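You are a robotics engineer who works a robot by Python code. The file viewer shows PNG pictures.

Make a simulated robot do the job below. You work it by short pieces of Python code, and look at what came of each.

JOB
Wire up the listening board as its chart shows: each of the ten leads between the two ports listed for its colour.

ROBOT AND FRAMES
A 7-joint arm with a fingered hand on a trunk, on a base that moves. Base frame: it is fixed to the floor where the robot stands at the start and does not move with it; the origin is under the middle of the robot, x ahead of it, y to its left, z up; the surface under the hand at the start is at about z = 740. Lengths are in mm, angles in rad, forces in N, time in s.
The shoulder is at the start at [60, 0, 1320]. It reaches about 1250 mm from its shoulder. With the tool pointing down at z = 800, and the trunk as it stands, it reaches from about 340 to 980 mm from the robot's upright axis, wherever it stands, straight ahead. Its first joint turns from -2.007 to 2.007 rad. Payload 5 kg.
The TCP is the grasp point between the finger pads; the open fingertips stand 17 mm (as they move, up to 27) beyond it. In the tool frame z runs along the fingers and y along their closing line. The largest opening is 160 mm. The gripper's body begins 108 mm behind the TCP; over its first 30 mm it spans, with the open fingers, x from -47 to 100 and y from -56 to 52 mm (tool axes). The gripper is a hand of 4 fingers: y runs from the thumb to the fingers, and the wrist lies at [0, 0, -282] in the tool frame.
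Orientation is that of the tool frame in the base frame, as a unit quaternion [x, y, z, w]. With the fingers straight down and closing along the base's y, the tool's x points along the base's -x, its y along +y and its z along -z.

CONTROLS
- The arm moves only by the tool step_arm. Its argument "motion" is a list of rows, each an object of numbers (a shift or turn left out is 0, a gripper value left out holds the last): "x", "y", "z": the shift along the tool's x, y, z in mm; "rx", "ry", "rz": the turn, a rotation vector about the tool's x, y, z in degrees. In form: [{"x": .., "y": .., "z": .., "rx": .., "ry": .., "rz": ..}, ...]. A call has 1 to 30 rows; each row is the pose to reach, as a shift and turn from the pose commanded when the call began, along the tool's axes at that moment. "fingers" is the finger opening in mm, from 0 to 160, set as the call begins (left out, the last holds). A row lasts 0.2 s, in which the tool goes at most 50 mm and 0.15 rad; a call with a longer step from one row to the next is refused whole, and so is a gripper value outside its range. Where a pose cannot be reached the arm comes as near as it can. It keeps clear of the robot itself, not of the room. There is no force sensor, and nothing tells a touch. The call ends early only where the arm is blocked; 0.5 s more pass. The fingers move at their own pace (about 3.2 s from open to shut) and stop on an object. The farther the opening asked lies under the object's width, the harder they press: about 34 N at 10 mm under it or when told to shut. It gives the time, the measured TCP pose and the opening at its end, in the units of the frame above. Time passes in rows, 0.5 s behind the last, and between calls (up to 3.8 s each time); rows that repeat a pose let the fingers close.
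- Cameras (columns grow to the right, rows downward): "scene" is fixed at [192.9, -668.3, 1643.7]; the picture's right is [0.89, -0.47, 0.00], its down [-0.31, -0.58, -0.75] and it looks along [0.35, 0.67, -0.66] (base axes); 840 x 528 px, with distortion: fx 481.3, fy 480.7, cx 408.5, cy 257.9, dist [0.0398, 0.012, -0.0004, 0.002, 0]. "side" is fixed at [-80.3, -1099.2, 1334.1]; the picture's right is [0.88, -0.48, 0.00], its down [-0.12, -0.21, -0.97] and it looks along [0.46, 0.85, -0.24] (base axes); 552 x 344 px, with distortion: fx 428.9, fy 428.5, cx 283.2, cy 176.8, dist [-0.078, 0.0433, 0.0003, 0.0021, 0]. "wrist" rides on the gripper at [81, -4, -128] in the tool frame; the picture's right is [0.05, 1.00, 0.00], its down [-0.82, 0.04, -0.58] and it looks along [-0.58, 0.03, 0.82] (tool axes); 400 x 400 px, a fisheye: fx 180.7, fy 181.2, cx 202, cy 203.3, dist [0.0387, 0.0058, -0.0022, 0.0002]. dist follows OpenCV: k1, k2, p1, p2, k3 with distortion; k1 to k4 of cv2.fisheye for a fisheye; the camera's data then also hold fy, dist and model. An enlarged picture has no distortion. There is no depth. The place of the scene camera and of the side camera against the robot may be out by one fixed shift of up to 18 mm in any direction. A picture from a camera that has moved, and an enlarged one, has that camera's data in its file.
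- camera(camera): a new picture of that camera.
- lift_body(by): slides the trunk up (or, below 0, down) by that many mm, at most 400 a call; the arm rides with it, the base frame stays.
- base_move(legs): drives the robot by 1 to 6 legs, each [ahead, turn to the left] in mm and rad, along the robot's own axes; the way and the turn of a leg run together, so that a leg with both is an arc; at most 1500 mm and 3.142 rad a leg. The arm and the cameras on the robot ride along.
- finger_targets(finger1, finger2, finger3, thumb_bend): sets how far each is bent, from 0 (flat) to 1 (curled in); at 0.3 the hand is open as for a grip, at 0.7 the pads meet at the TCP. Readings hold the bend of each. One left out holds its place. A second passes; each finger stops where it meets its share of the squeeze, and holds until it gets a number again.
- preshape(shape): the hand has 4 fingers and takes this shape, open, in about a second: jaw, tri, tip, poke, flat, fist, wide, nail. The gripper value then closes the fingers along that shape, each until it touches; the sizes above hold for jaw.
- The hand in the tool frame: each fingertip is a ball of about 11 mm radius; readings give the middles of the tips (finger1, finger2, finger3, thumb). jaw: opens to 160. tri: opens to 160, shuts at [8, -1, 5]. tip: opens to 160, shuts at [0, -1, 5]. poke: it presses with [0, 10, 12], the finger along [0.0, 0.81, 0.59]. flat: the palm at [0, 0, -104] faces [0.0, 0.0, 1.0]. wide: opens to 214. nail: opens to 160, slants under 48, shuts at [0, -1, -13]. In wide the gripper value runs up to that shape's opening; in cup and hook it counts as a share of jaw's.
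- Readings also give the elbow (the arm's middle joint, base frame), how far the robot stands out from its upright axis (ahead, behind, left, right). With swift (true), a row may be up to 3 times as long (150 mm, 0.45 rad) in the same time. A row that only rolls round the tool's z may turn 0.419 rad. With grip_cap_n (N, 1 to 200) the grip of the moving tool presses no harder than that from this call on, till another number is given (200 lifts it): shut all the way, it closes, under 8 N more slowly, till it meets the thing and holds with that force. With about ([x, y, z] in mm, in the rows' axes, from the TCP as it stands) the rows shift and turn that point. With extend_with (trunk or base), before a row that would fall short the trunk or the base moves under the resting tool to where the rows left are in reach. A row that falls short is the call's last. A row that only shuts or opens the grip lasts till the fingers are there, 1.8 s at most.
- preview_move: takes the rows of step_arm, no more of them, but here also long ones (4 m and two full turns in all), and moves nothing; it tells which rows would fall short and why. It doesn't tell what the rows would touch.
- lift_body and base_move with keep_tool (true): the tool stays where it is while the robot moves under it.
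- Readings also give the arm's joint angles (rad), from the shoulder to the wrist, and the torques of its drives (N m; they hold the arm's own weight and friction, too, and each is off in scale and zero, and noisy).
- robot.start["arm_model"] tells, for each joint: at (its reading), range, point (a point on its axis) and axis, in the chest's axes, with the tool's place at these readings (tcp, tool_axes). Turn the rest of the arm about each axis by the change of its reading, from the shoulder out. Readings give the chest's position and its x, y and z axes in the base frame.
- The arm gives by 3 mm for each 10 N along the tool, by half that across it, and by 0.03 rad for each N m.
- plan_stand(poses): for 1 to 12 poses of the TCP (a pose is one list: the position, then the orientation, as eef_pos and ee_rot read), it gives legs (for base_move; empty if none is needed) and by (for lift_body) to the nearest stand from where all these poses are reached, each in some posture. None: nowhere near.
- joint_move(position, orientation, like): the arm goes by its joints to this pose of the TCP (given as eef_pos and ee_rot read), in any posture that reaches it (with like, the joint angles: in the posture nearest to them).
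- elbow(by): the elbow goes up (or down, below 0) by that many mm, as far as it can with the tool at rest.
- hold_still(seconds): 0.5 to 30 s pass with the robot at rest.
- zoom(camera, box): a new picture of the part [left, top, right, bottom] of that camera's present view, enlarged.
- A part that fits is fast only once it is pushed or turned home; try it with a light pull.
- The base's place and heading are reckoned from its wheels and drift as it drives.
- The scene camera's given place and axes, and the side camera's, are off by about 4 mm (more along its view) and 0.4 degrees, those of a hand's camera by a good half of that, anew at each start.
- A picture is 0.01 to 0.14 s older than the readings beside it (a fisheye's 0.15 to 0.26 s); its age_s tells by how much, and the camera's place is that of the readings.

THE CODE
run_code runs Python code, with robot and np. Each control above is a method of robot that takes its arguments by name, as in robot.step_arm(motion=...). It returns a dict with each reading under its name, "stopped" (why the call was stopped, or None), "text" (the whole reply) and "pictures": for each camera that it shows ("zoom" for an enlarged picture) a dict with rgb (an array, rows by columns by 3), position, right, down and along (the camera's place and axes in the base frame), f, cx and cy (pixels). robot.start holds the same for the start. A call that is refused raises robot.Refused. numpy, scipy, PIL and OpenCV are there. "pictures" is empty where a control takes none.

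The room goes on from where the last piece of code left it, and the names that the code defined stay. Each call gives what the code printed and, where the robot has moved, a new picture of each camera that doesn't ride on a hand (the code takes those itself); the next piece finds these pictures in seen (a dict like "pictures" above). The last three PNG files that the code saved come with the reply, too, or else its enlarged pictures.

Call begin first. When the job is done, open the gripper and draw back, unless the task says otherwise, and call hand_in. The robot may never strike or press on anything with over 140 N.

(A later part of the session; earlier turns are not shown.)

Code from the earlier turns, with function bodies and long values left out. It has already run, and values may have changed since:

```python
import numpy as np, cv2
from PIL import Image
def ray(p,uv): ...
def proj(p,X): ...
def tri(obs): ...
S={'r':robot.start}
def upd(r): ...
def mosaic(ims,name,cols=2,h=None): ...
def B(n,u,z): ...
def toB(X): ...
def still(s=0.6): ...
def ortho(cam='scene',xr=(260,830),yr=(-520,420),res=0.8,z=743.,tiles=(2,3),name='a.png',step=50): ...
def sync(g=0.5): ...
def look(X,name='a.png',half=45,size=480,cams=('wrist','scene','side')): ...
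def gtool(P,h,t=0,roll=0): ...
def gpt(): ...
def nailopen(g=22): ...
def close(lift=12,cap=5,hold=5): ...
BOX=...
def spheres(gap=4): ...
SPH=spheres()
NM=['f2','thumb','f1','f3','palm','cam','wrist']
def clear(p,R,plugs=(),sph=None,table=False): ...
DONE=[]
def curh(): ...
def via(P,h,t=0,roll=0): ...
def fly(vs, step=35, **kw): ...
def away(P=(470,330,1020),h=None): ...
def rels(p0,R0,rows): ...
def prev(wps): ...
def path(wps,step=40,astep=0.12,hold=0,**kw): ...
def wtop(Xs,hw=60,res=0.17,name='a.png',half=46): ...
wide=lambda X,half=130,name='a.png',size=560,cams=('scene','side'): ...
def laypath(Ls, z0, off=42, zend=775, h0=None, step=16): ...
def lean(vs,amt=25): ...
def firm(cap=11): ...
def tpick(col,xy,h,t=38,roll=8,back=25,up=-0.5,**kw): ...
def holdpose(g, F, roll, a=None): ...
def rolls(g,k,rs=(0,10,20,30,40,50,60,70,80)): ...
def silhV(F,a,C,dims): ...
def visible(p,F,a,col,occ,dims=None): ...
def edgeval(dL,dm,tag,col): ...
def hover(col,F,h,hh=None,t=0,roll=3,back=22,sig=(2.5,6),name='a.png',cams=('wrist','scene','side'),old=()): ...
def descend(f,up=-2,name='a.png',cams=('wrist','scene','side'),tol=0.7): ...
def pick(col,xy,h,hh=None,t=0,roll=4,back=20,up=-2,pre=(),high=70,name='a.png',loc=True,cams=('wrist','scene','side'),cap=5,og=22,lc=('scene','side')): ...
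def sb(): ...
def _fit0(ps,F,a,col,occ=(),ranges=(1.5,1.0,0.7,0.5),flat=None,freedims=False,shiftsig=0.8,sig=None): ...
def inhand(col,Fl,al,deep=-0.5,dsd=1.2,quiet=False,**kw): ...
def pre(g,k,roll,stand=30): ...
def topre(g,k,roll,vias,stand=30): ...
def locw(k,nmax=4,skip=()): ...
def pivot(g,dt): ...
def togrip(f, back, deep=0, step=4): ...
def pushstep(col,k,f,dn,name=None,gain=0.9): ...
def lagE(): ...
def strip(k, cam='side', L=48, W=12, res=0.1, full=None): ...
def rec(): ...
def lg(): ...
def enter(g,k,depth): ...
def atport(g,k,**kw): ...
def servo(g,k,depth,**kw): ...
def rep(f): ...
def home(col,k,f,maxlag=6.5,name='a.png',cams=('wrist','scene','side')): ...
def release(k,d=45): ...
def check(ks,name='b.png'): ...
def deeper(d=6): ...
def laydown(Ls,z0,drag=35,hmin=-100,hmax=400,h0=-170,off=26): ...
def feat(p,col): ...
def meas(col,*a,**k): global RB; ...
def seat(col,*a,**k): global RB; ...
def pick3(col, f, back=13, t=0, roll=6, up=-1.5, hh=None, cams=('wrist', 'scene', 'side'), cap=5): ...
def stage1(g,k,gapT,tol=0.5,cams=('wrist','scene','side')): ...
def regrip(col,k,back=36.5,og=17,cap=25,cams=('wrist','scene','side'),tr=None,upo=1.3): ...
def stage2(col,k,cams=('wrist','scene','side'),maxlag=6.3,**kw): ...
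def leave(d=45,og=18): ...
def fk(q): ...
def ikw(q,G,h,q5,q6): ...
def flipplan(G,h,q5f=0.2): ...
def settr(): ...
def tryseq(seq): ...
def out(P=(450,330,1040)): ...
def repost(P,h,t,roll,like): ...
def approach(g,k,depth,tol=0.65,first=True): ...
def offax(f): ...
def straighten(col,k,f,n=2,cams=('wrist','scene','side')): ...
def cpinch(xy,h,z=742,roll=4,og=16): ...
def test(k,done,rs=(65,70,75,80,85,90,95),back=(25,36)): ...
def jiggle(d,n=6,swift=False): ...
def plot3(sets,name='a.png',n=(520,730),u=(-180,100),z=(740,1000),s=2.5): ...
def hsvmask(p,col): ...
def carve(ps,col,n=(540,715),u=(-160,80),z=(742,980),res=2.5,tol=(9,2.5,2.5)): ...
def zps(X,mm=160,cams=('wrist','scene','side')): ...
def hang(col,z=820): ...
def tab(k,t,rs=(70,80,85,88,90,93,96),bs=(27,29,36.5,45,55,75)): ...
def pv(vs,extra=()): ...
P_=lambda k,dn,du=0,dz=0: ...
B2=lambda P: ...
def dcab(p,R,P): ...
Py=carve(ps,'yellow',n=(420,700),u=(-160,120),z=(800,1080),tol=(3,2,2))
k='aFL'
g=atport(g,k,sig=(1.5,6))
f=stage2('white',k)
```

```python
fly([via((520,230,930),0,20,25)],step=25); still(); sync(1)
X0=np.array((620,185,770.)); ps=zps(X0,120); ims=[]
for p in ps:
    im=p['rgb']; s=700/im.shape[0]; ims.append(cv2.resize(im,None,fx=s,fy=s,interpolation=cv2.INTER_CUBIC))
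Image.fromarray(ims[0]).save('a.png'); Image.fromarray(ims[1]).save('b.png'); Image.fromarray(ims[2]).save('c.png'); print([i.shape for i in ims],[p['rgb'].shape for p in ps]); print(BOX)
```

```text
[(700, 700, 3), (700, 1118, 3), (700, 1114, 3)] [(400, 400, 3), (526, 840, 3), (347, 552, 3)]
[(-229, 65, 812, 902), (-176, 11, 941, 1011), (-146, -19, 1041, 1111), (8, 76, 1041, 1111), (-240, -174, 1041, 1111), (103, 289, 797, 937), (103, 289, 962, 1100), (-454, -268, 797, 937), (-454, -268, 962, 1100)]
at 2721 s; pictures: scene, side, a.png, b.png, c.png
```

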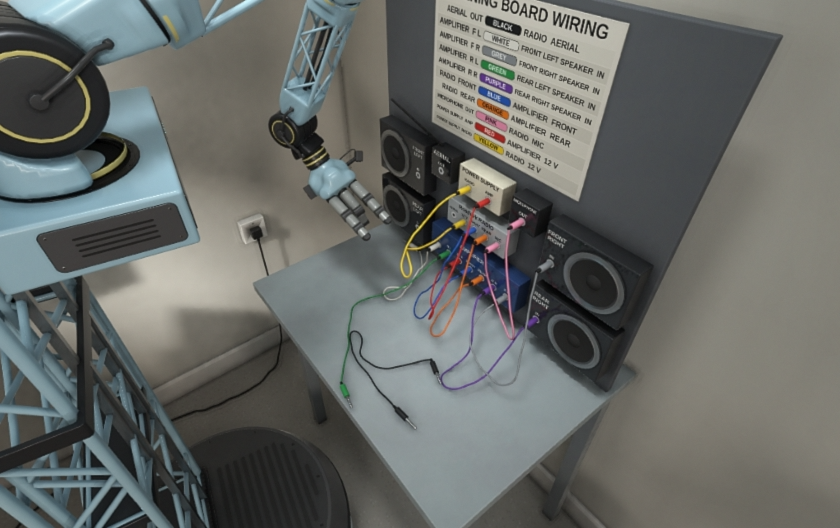

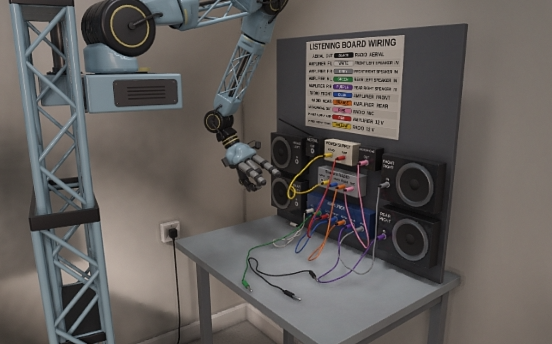

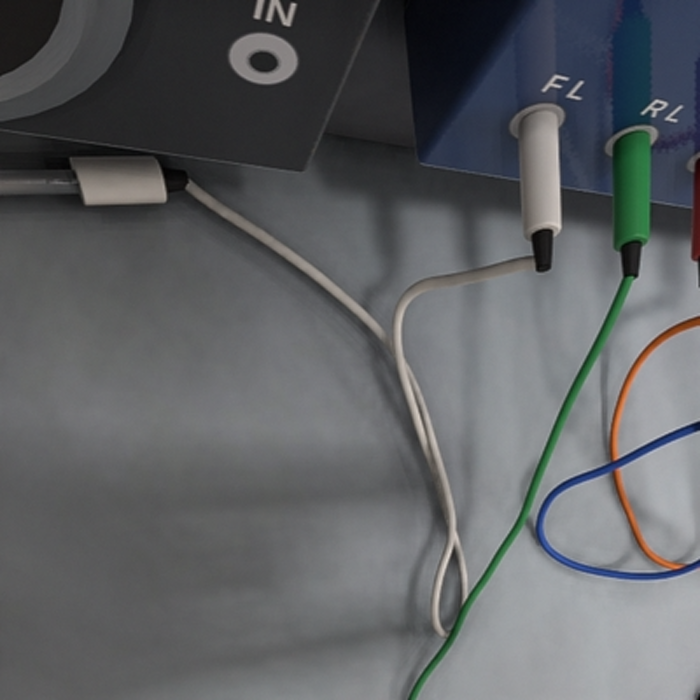

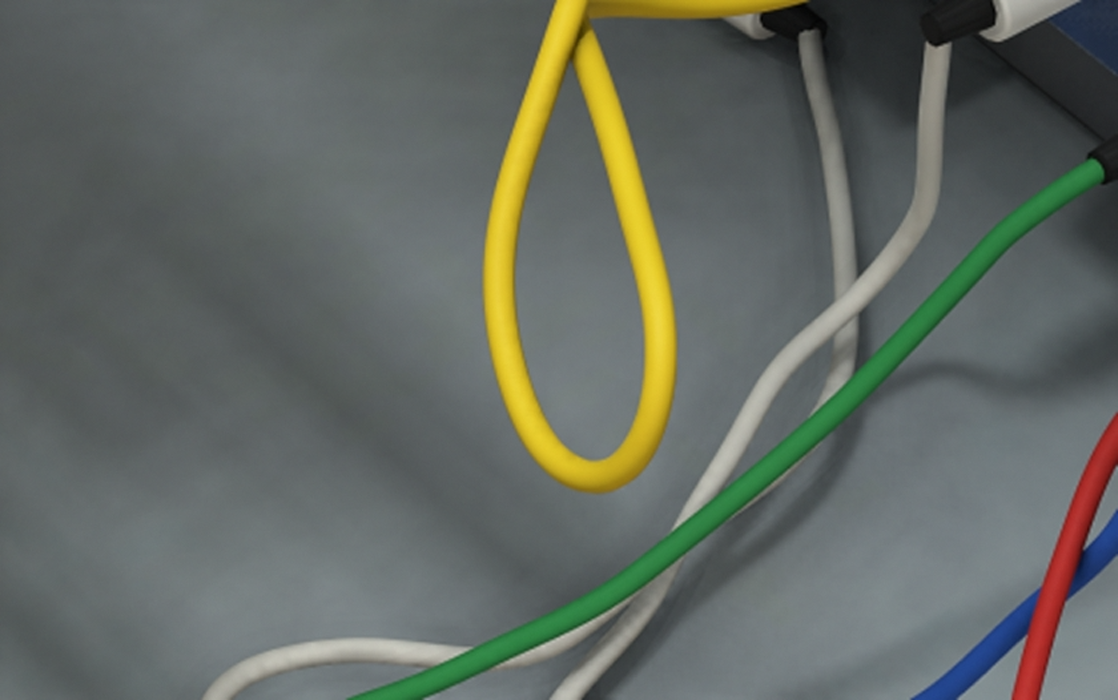

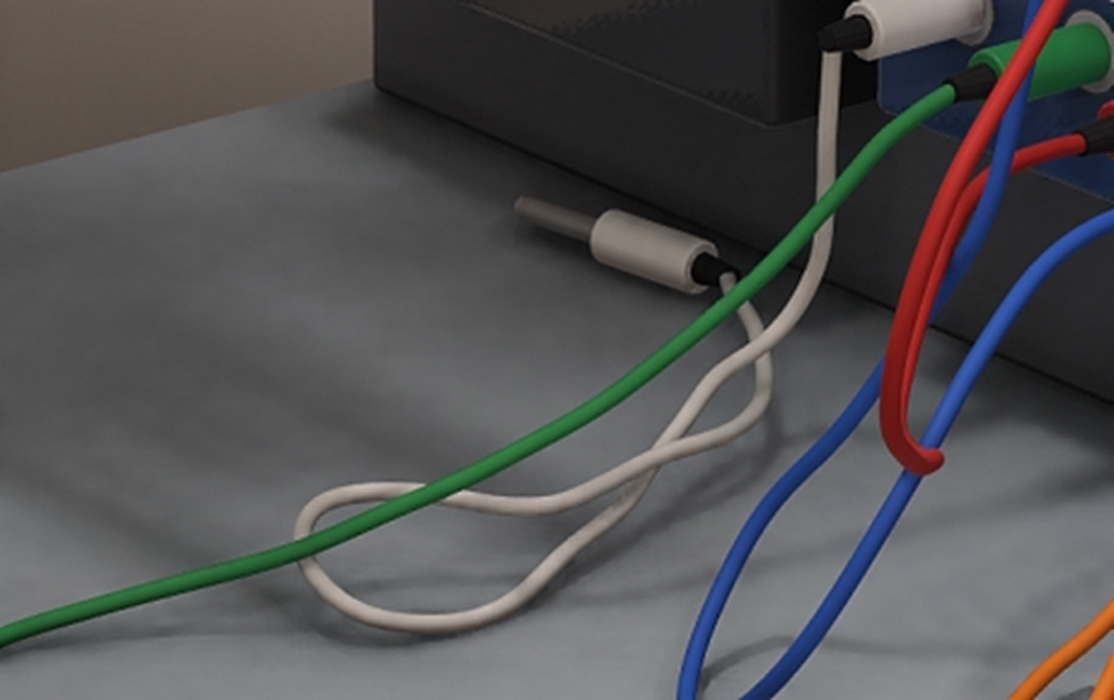

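```python
def onplane(p,uv,z):
    o,d=ray(p,np.array(uv,float)); return o+d*(z-o[2])/d[2]
sw=400/700; s1=526/700; s2=347/700
for nm,a,b in (('tail',(188,183),(808,30)),('bend',(395,345),(846,372))):
    print(nm,toB(onplane(ps[0],np.array(a)*sw,743)),toB(onplane(ps[1],np.array(b)*s1,743)),onplane(ps[1],np.array(b)*s1,743))
def tabz(p,R): return ((p+R.apply(SPH[:,:3]))[:,2]-SPH[:,3]).min()-740
for nm,Pn in (('barrel',(753,165,745)),('near tail',(730,118,743)),('mid',(712,100,743)),('bend',(700,85,743))):
    P=B(*Pn); res=[]
    for hh in range(-50,50,10):
        for t in range(30,70,5):
            for r in (4,8,12,16,20):
                p,R=gtool(P,hh,t,r); c=clear(p,R,DONE); tz=tabz(p,R)
                if tz>-1: res.append((round(c[0]),c[1],hh,t,r,round(tz)))
    best={}
    for x in res:
        if x[2] not in best or x[0]>best[x[2]][0]: best[x[2]]=x
    print(nm,list(best.values()))
```

```text
tail [740.8 135.6 743. ] [743.3 140.7 743. ] [709.2 263.2 743. ]
bend [687.7  53.7 743. ] [694.3  69.2 743. ] [672.9 184.5 743. ]
barrel [(-68, 'palm', -50, 30, 4, 1), (-60, 'cam', -40, 30, 4, 1), (-60, 'cam', -30, 30, 4, 1), (-58, 'cam', -20, 35, 8, 0), (-54, 'cam', -10, 35, 8, 0), (-50, 'cam', 0, 35, 8, 0), (-46, 'cam', 10, 35, 8, 0), (-41, 'cam', 20, 35, 8, 0), (-40, 'f1', 30, 35, 8, 0), (-58, 'f1', 40, 35, 8, 0)]
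near tail []
mid []
bend []
at 2721 s; pictures: none, as the robot has not moved
```

```python
print(NM); idle=np.array([NM[int(i)] in ('f1','f3','palm','cam','wrist') for i in SPH[:,4]])
def tabz(p,R): return ((p+R.apply(SPH[idle,:3]))[:,2]-SPH[idle,3]).min()-740
for nm,Pn in (('barrel',(753,165,745)),('near tail',(730,120,743)),('mid',(715,100,743)),('bend',(702,80,743))):
    P=B(*Pn); res=[]
    for hh in range(-50,50,10):
        for t in range(35,70,5):
            for r in (4,8,12,16,20):
                p,R=gtool(P,hh,t,r); c=clear(p,R,DONE); tz=tabz(p,R)
                if tz>2: res.append((round(c[0]),c[1],hh,t,r,round(tz)))
    best={}
    for x in res:
        if x[2] not in best or x[0]>best[x[2]][0]: best[x[2]]=x
    print(nm,list(best.values()))
```

```text
['f2', 'thumb', 'f1', 'f3', 'palm', 'cam', 'wrist']
barrel [(-43, 'cam', -50, 60, 12, 2), (-30, 'cam', -40, 60, 12, 2), (-17, 'cam', -30, 60, 12, 2), (-6, 'cam', -20, 60, 12, 2), (1, 'f1', -10, 60, 12, 2), (-7, 'f1', 0, 55, 12, 5), (-10, 'f1', 10, 55, 12, 5), (-10, 'f1', 20, 55, 12, 5), (-22, 'f1', 30, 60, 20, 7), (-39, 'f1', 40, 60, 20, 7)]
near tail [(-29, 'palm', -50, 60, 16, 8), (-14, 'cam', -40, 60, 16, 8), (0, 'cam', -30, 60, 16, 8), (13, 'cam', -20, 60, 16, 8), (14, 'f1', -10, 55, 12, 3), (3, 'f1', 0, 55, 12, 3), (-9, 'f1', 10, 55, 12, 3), (-14, 'f1', 20, 55, 12, 3), (-18, 'f1', 30, 55, 12, 3), (-21, 'f1', 40, 60, 16, 8)]
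mid [(-14, 'palm', -50, 60, 16, 8), (1, 'cam', -40, 60, 16, 8), (15, 'cam', -30, 60, 16, 8), (16, 'f1', -20, 55, 12, 3), (11, 'f1', -10, 55, 12, 3), (7, 'f1', 0, 55, 12, 3), (0, 'f1', 10, 55, 12, 3), (-9, 'f1', 20, 55, 12, 3), (-14, 'f1', 30, 55, 12, 3), (-18, 'f1', 40, 55, 12, 3)]
bend [(-1, 'palm', -50, 60, 16, 8), (14, 'cam', -40, 60, 16, 8), (28, 'cam', -30, 60, 16, 8), (24, 'f1', -20, 60, 16, 8), (17, 'f1', -10, 55, 12, 3), (12, 'f1', 0, 55, 12, 3), (8, 'f1', 10, 55, 12, 3), (-2, 'f1', 20, 55, 12, 3), (-11, 'f1', 30, 55, 12, 3), (-14, 'f1', 40, 55, 12, 3)]
at 2721 s; pictures: none, as the robot has not moved
```

```python
def polytri(p1,L1,p2,L2,n=200):
    L2=np.array(L2,float); s=np.r_[0,np.cumsum(np.linalg.norm(np.diff(L2,axis=0),axis=1))]; D=np.c_[[np.interp(np.linspace(0,s[-1],n),s,L2[:,i]) for i in (0,1)]].T; out=[]
    for uv in L1:
        c=[tri([(p1,np.array(uv,float)),(p2,d)]) for d in D]; X,e=min(c,key=lambda x:x[1][0]); out.append(np.r_[X,e[0]])
    return np.array(out)
sc=np.array([(215,695),(260,668),(320,655),(370,652),(440,660),(520,655),(590,622)])*s1
sd=np.array([(303,545),(305,520),(320,503),(345,494),(400,490),(470,500),(545,503),(620,475),(680,450),(740,425),(762,395)])*s2
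Wt=polytri(ps[1],sc,ps[2],sd); print(Wt); print((proj(ps[0],Wt[:,:3])/sw).round(0))
gs=np.array([(380,695),(500,650),(620,595),(740,495),(860,390)])*s1; gd=np.array([(0,635),(150,590),(300,547),(430,493),(560,430),(660,360),(760,270),(850,180)])*s2
print(polytri(ps[1],gs,ps[2],gd))
```

```text
[[543.  151.2 758.9   0. ]
 [550.2 149.6 762.7   0.1]
 [559.8 148.7 761.9   0.1]
 [567.5 146.9 760.6   0.1]
 [576.9 141.5 759.1   0. ]
 [589.  138.3 757.4   0.1]
 [602.  139.2 757.8   0.1]]
[[429. 618.]
 [436. 604.]
 [438. 585.]
 [440. 570.]
 [449. 551.]
 [455. 527.]
 [455. 499.]]
[[561.6 130.7 768.1   0.1]
 [577.9 122.3 777.5   0.1]
 [593.8 113.4 789.4   0.1]
 [614.7 114.5 799.9   0. ]
 [633.9 112.2 815.    0. ]]
at 2721 s; pictures: none, as the robot has not moved
```

```python
print('%.0f %s'%clear(*gtool((562,148,759),-12,10,6),DONE), dcab(*gtool((562,148,759),-12,10,6),Py))
nailopen(15); fly([via((540,170,850),-12,12,8),via((558,150,785),-12,10,6)],step=15); still(); sync(1)
fly([via((562,148.5,759),-12,10,6)],step=5); still(); look(gpt(),'a.png',half=45,size=500)
```

```text
40 cam 55 palm
at 2728 s; pictures: scene, side, a.png
```

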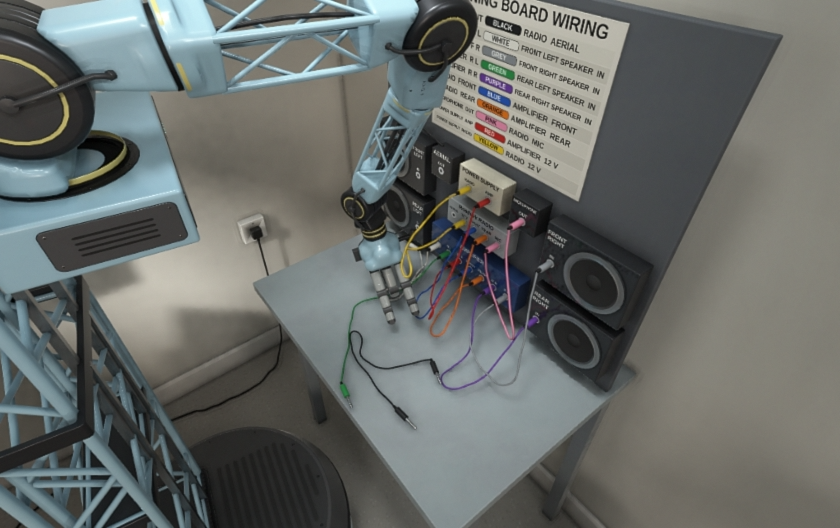

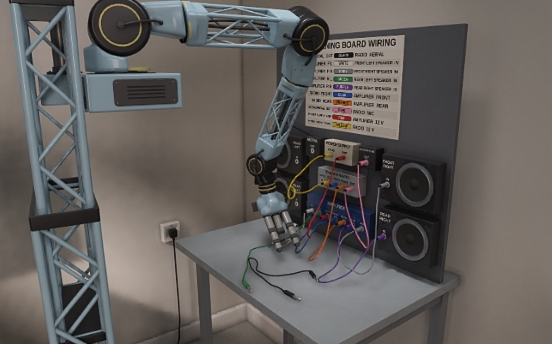

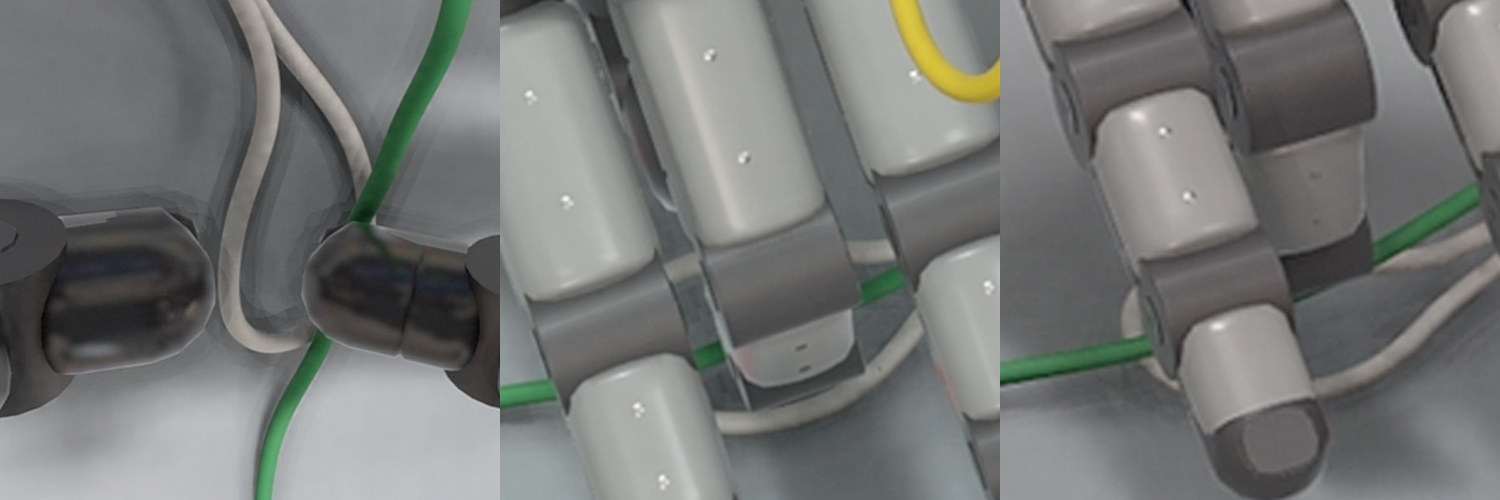

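```python
close(lift=8,cap=4); still()
fly([via((535,200,790),-15,10,6)],step=8); still()
look(gpt(),'b.png',half=45,size=450); wide((620,210,780),half=140,size=620,cams=('wrist','scene','side'))
```

```text
t 2732.1 [0.14, 0.75, 0.08, 0.83] [[109, -2], [8, -11], [118, -10], [-11, -13]]
at 2735 s; pictures: scene, side, b.png, a.png
```

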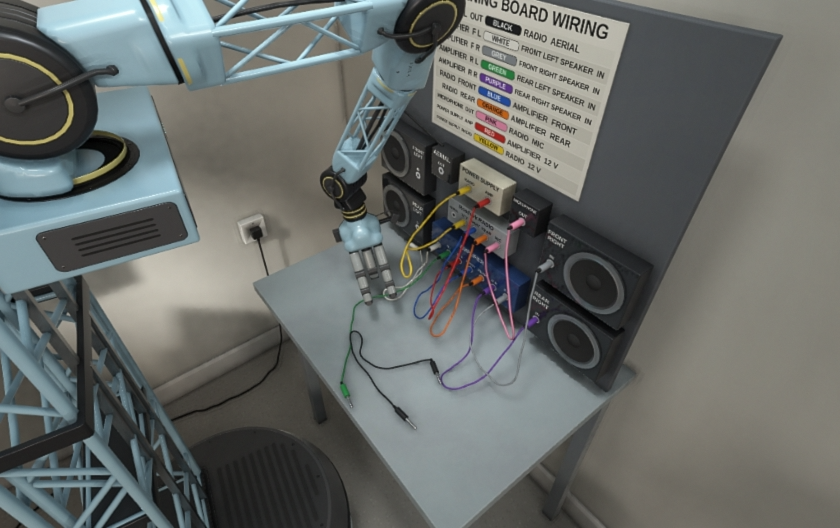

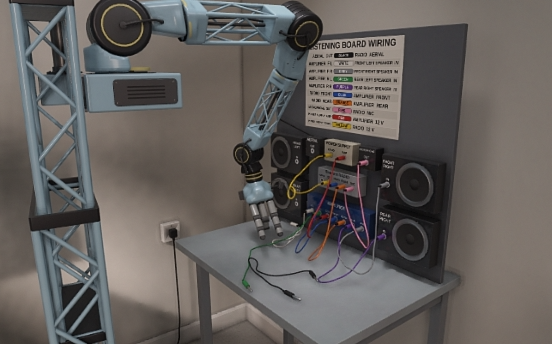

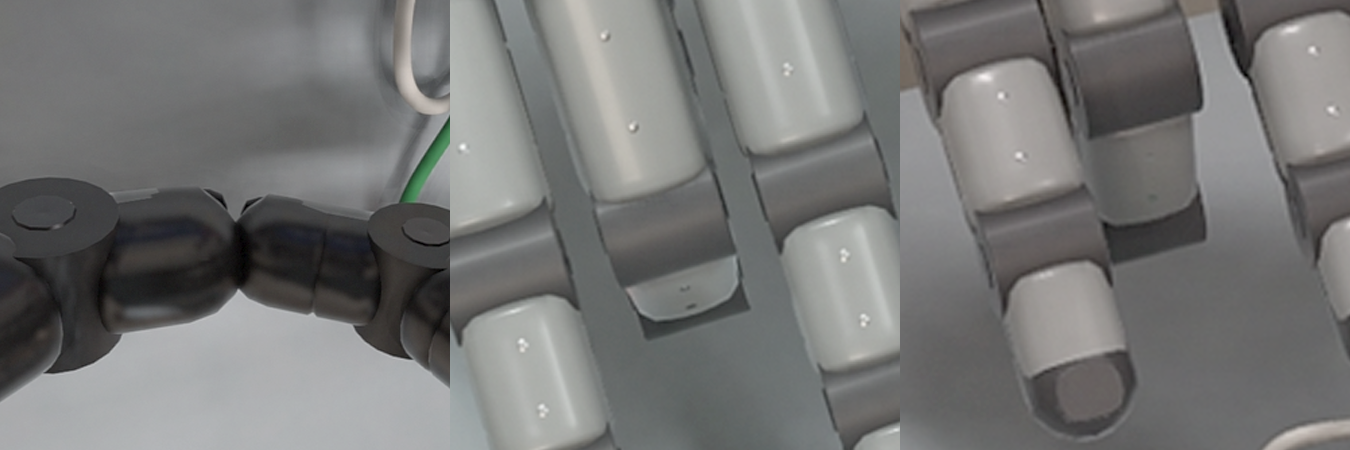

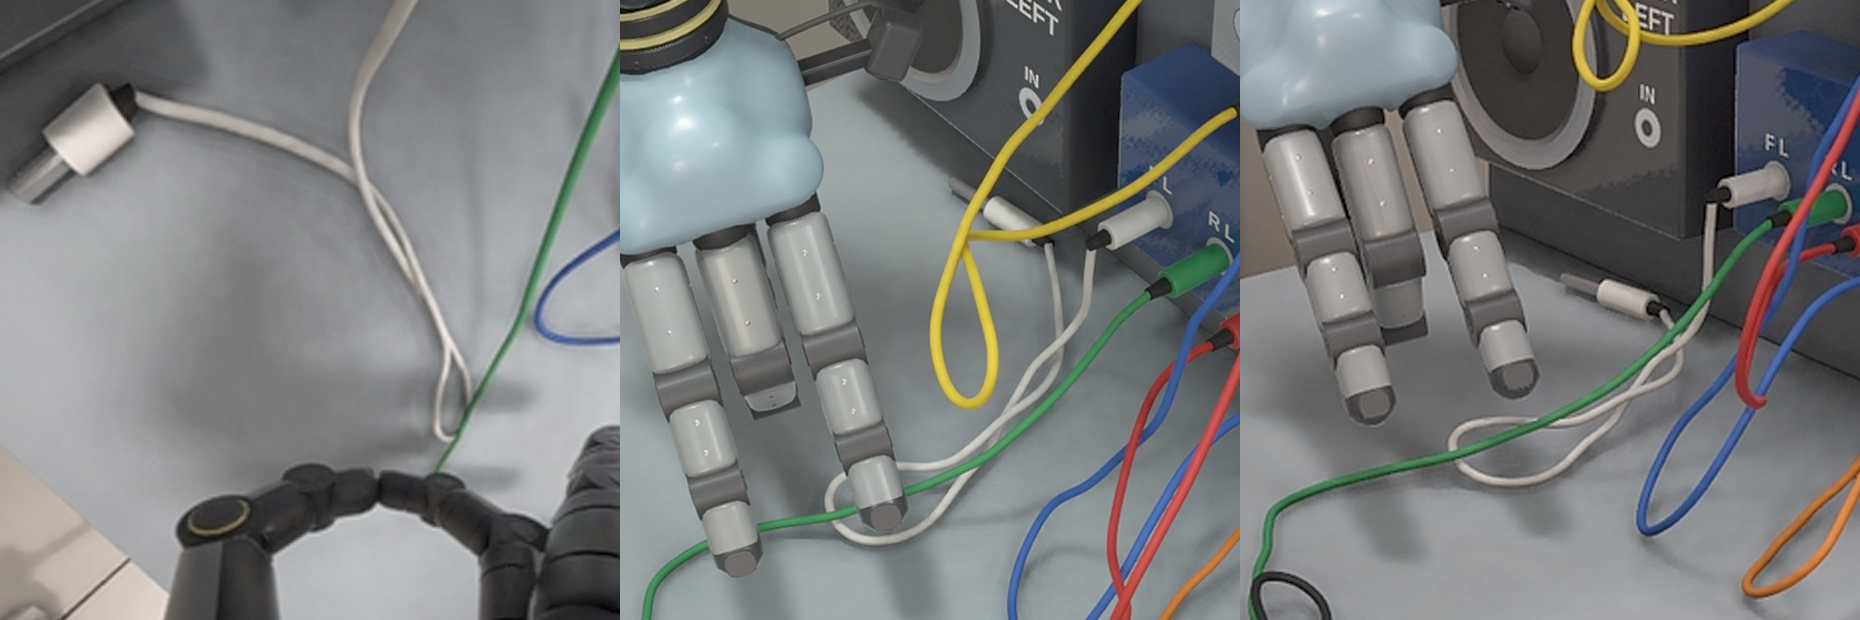

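```python
nailopen(18); fly([via((558,152,785),-12,6,5)],step=12); still(); sync(1)
fly([via((561,150,750),-12,6,5)],step=5); still(); look(gpt(),'a.png',half=45,size=500)
fly([via((561,150,742.5),-12,6,5)],step=4); still(); look(gpt(),'b.png',half=45,size=500)
```

```text
at 2743 s; pictures: scene, side, a.png, b.png
```

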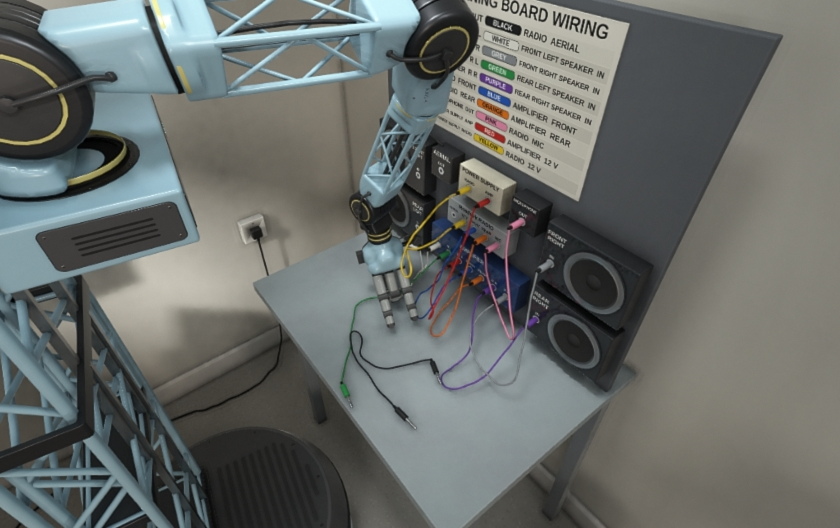

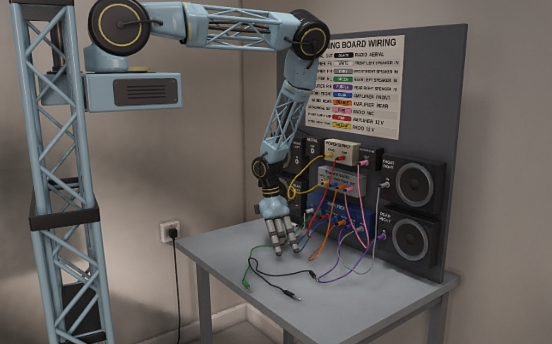

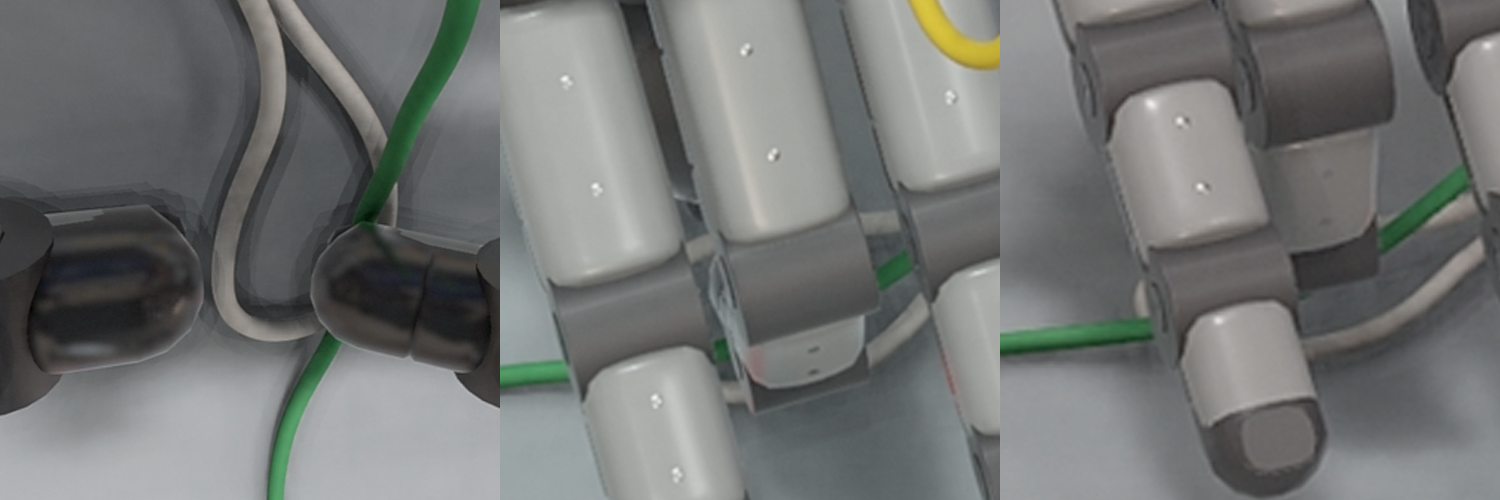

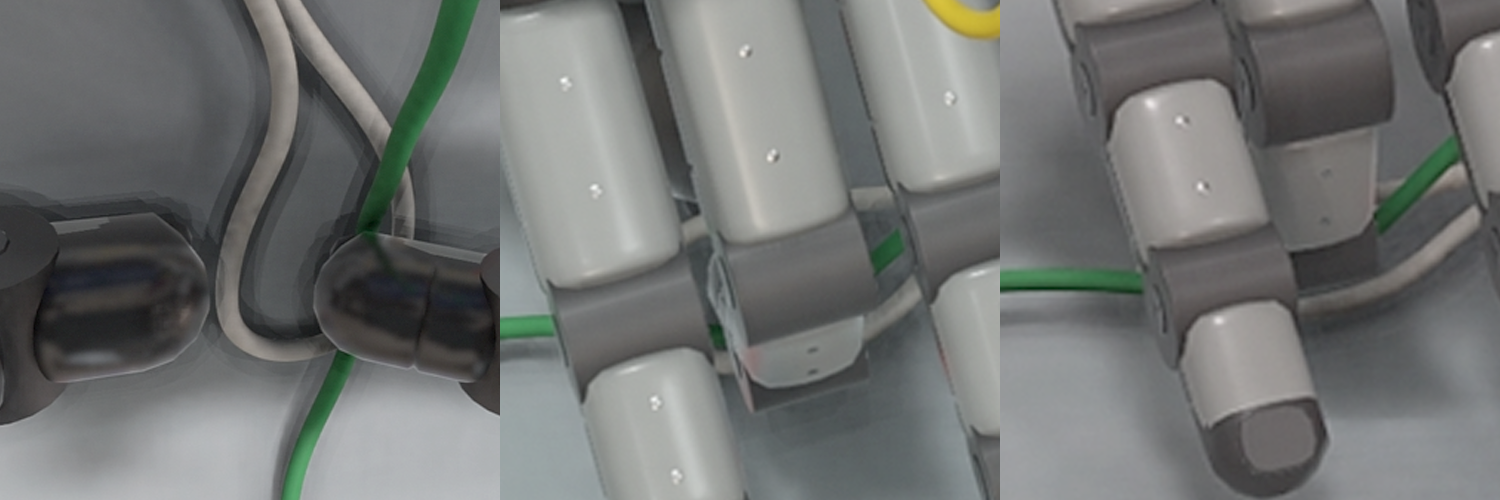

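```python
print(lg()); close(lift=10,cap=4); still()
fly([via((550,170,770),-12,6,5)],step=6); still()
look(gpt(),'b.png',half=50,size=500)
```

```text
[-0.8 -0.7  1. ]
t 2746.7 [0.09, 0.75, 0.1, 0.84] [[116, -8], [8, -11], [116, -6], [-13, -14]]
at 2749 s; pictures: scene, side, b.png
```

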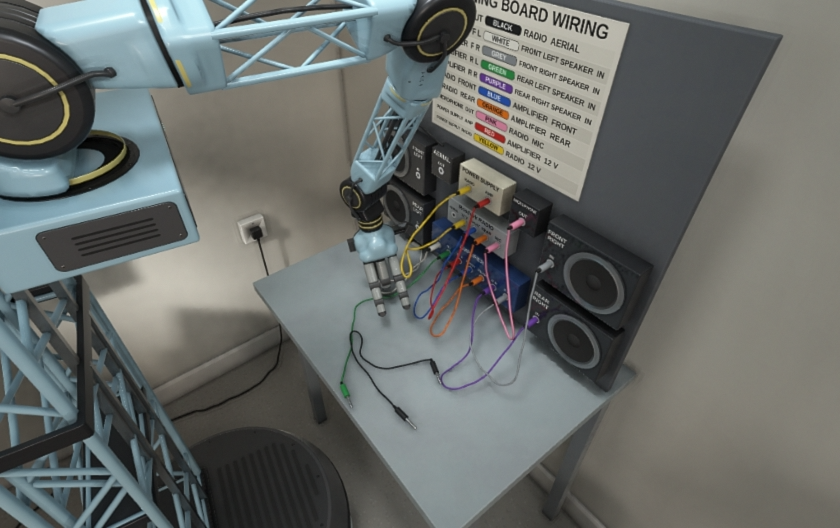

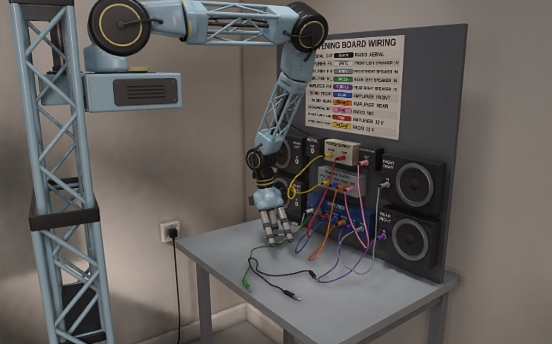

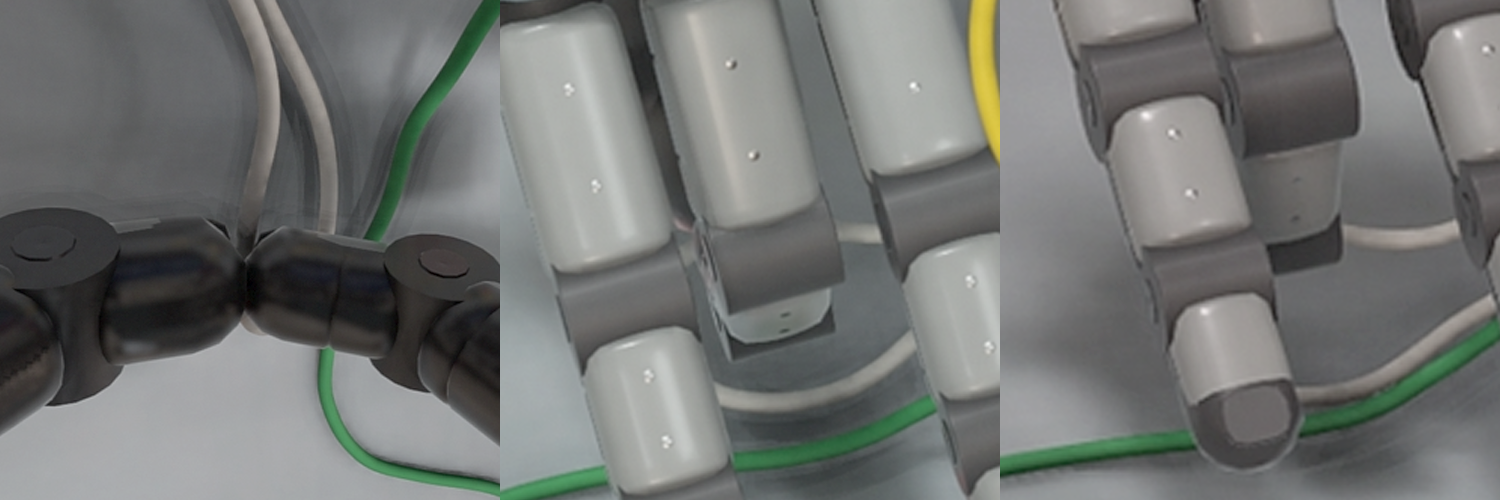

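```python
fly([via((505,215,800),-20,6,5),via((485,245,850),-25,6,5),via((515,270,930),-30,6,5)],step=8); still()
wide((610,220,820),half=150,size=620,cams=('wrist','scene','side'))
```

```text
at 2757 s; pictures: scene, side, a.png
```

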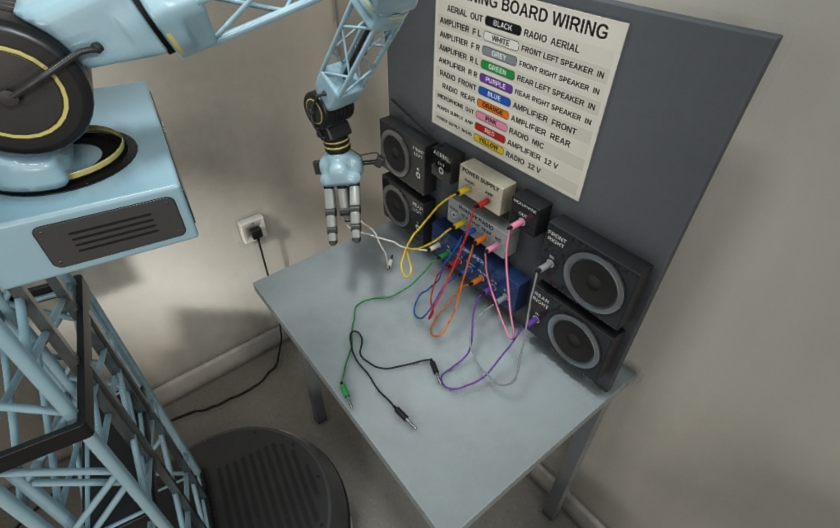

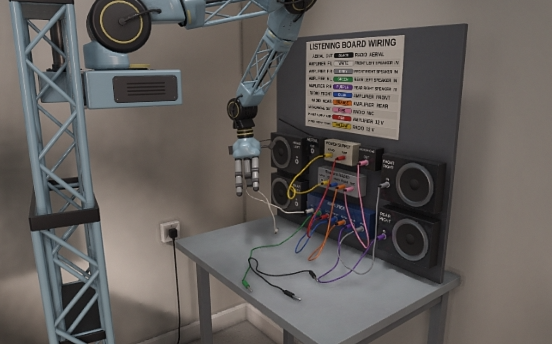

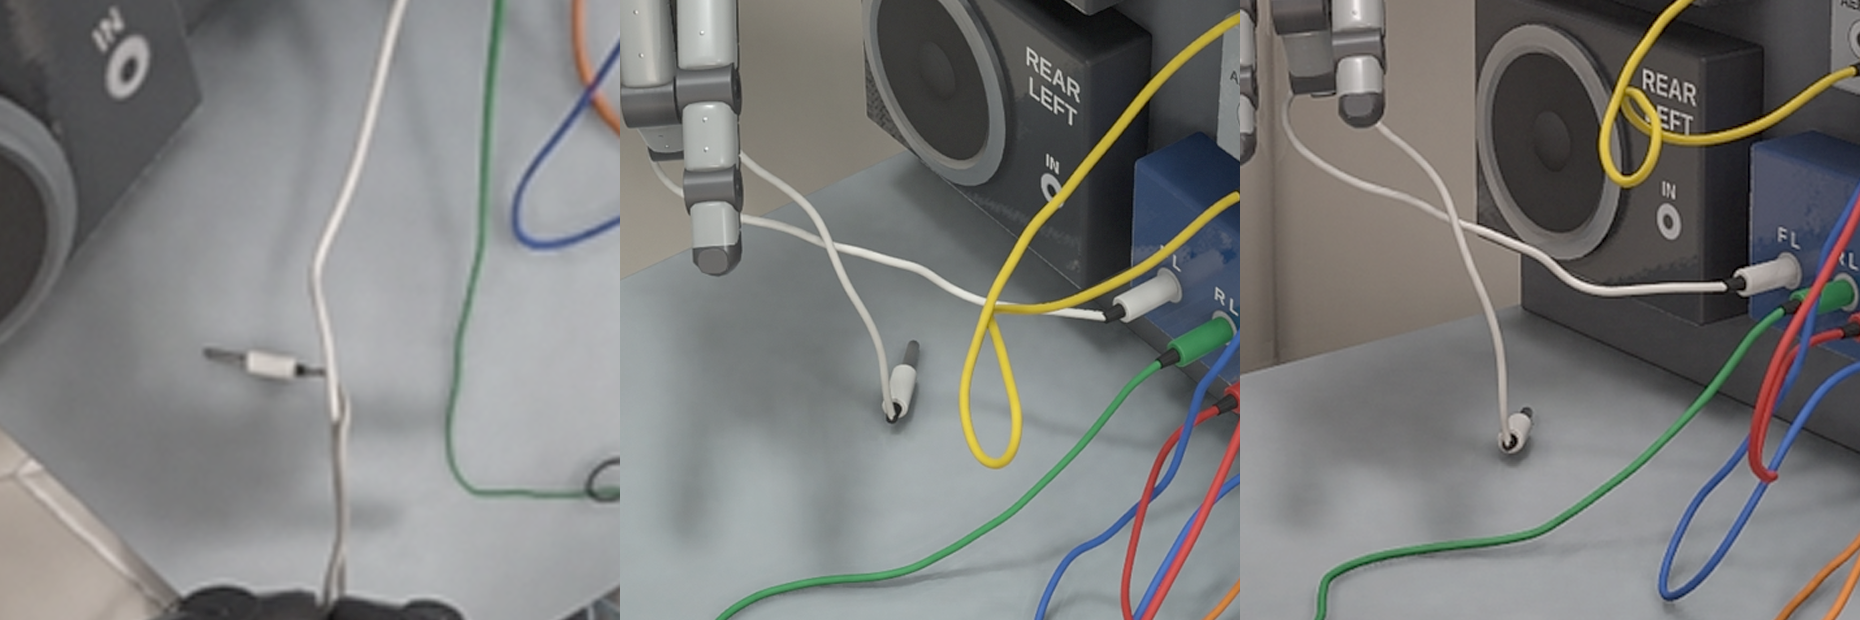

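```python
fly([via((535,255,980),-30,6,5),via((545,250,1012),-30,6,5)],step=8); upd(robot.hold_still(seconds=1.5))
wide((600,220,860),half=150,size=620,cams=('wrist','scene','side'))
```

```text
at 2762 s; pictures: scene, side, a.png
```

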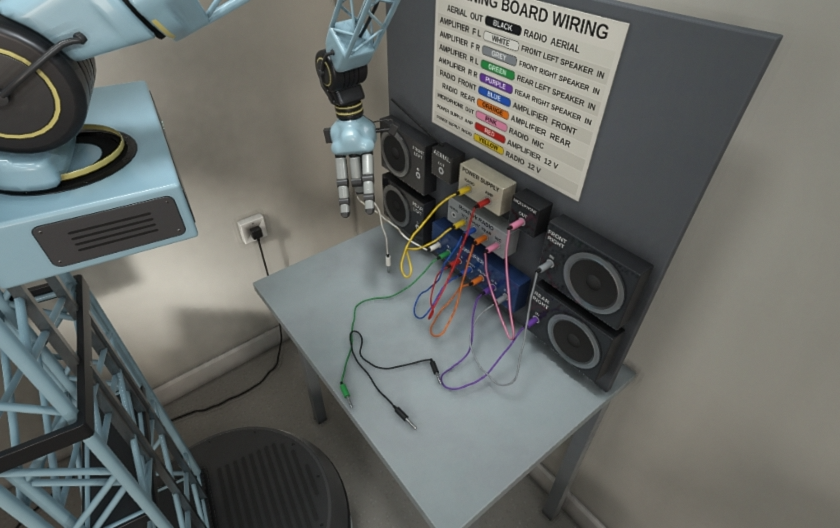

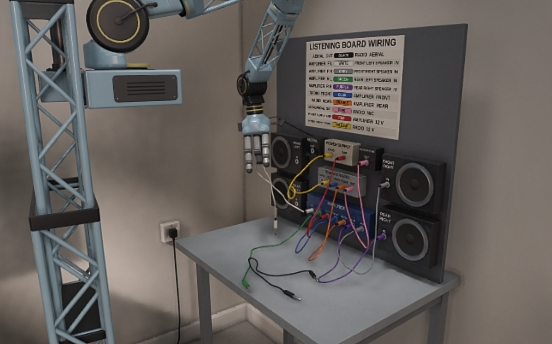

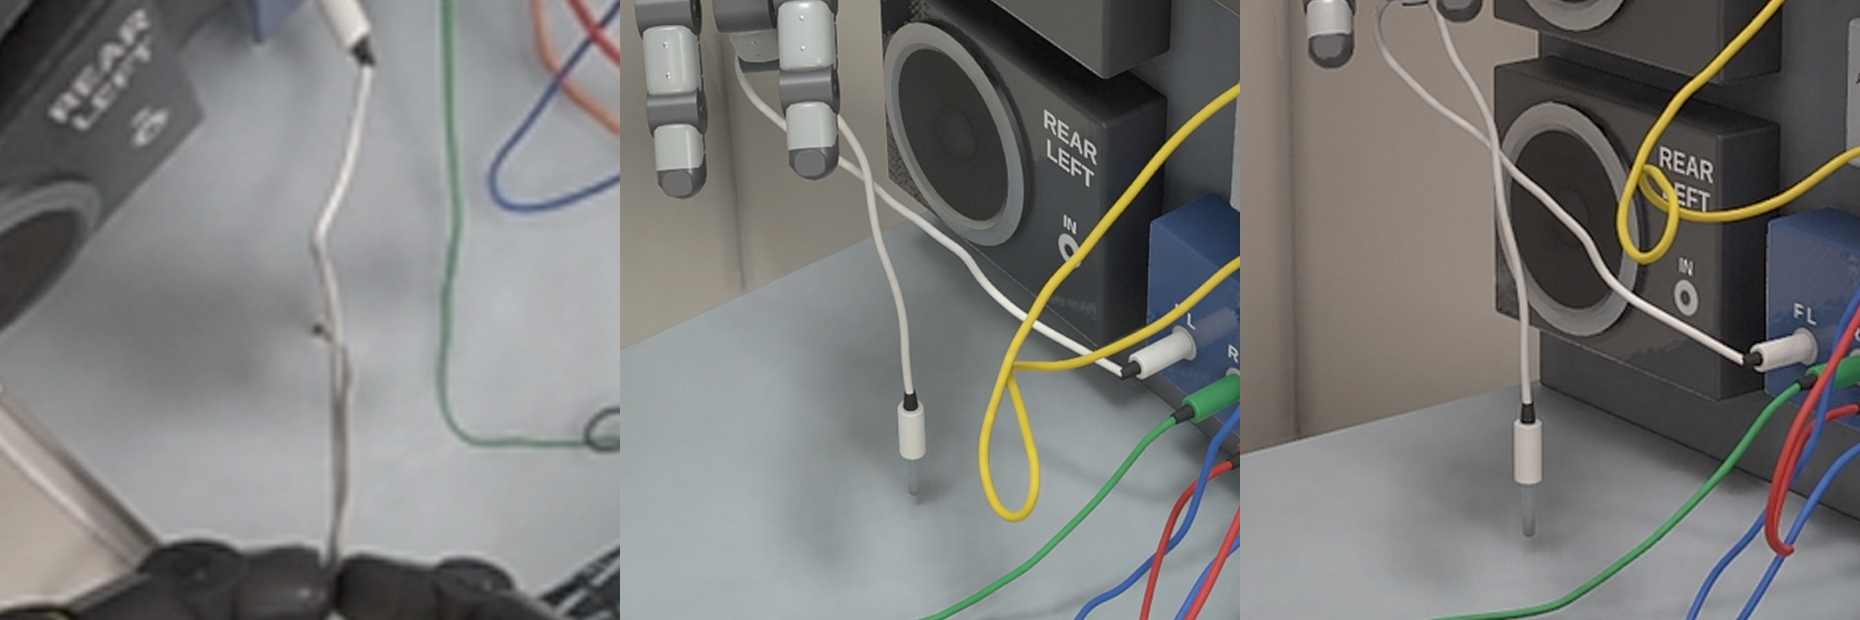

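```python
fly([via((540,253,1003),-30,6,5),via((520,265,990),-30,6,5),via((498,276,958),-30,6,5),via((478,282,918),-30,6,5)],step=6); still()
wide((570,240,830),half=150,size=620,cams=('wrist','scene','side'))
```

```text
at 2768 s; pictures: scene, side, a.png
```

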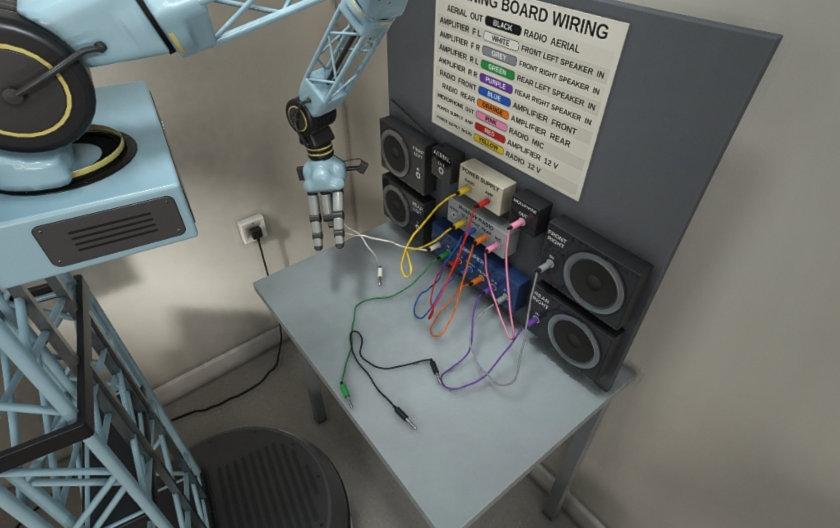

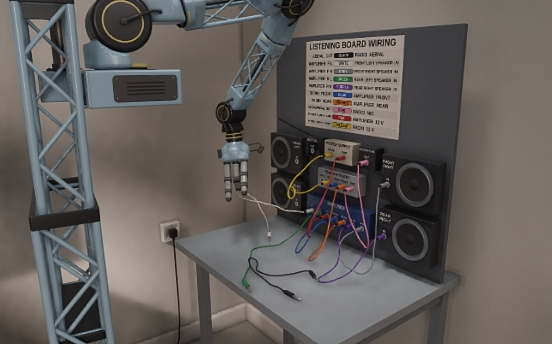

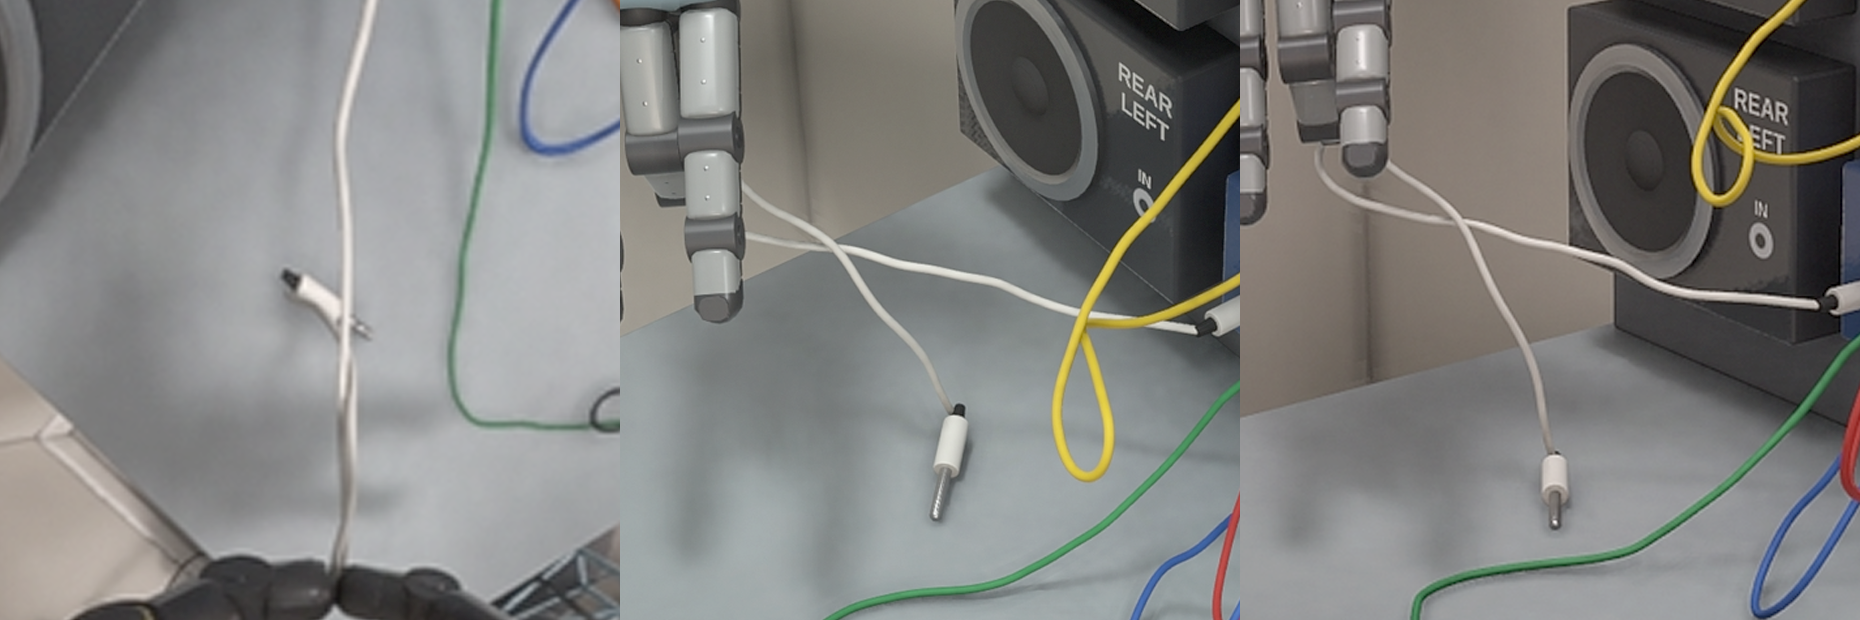

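```python
fly([via((520,262,985),-30,6,5),via((545,250,1022),-30,8,5),via((592,226,1022),-30,14,5)],step=8); upd(robot.hold_still(seconds=1.5))
wide((630,210,800),half=100,size=500,cams=('scene','side'),name='b.png'); print(clear(*S['cmd'],DONE))
```

```text
(np.float64(55.53380521509757), 'thumb')
at 2776 s; pictures: scene, side, b.png
```

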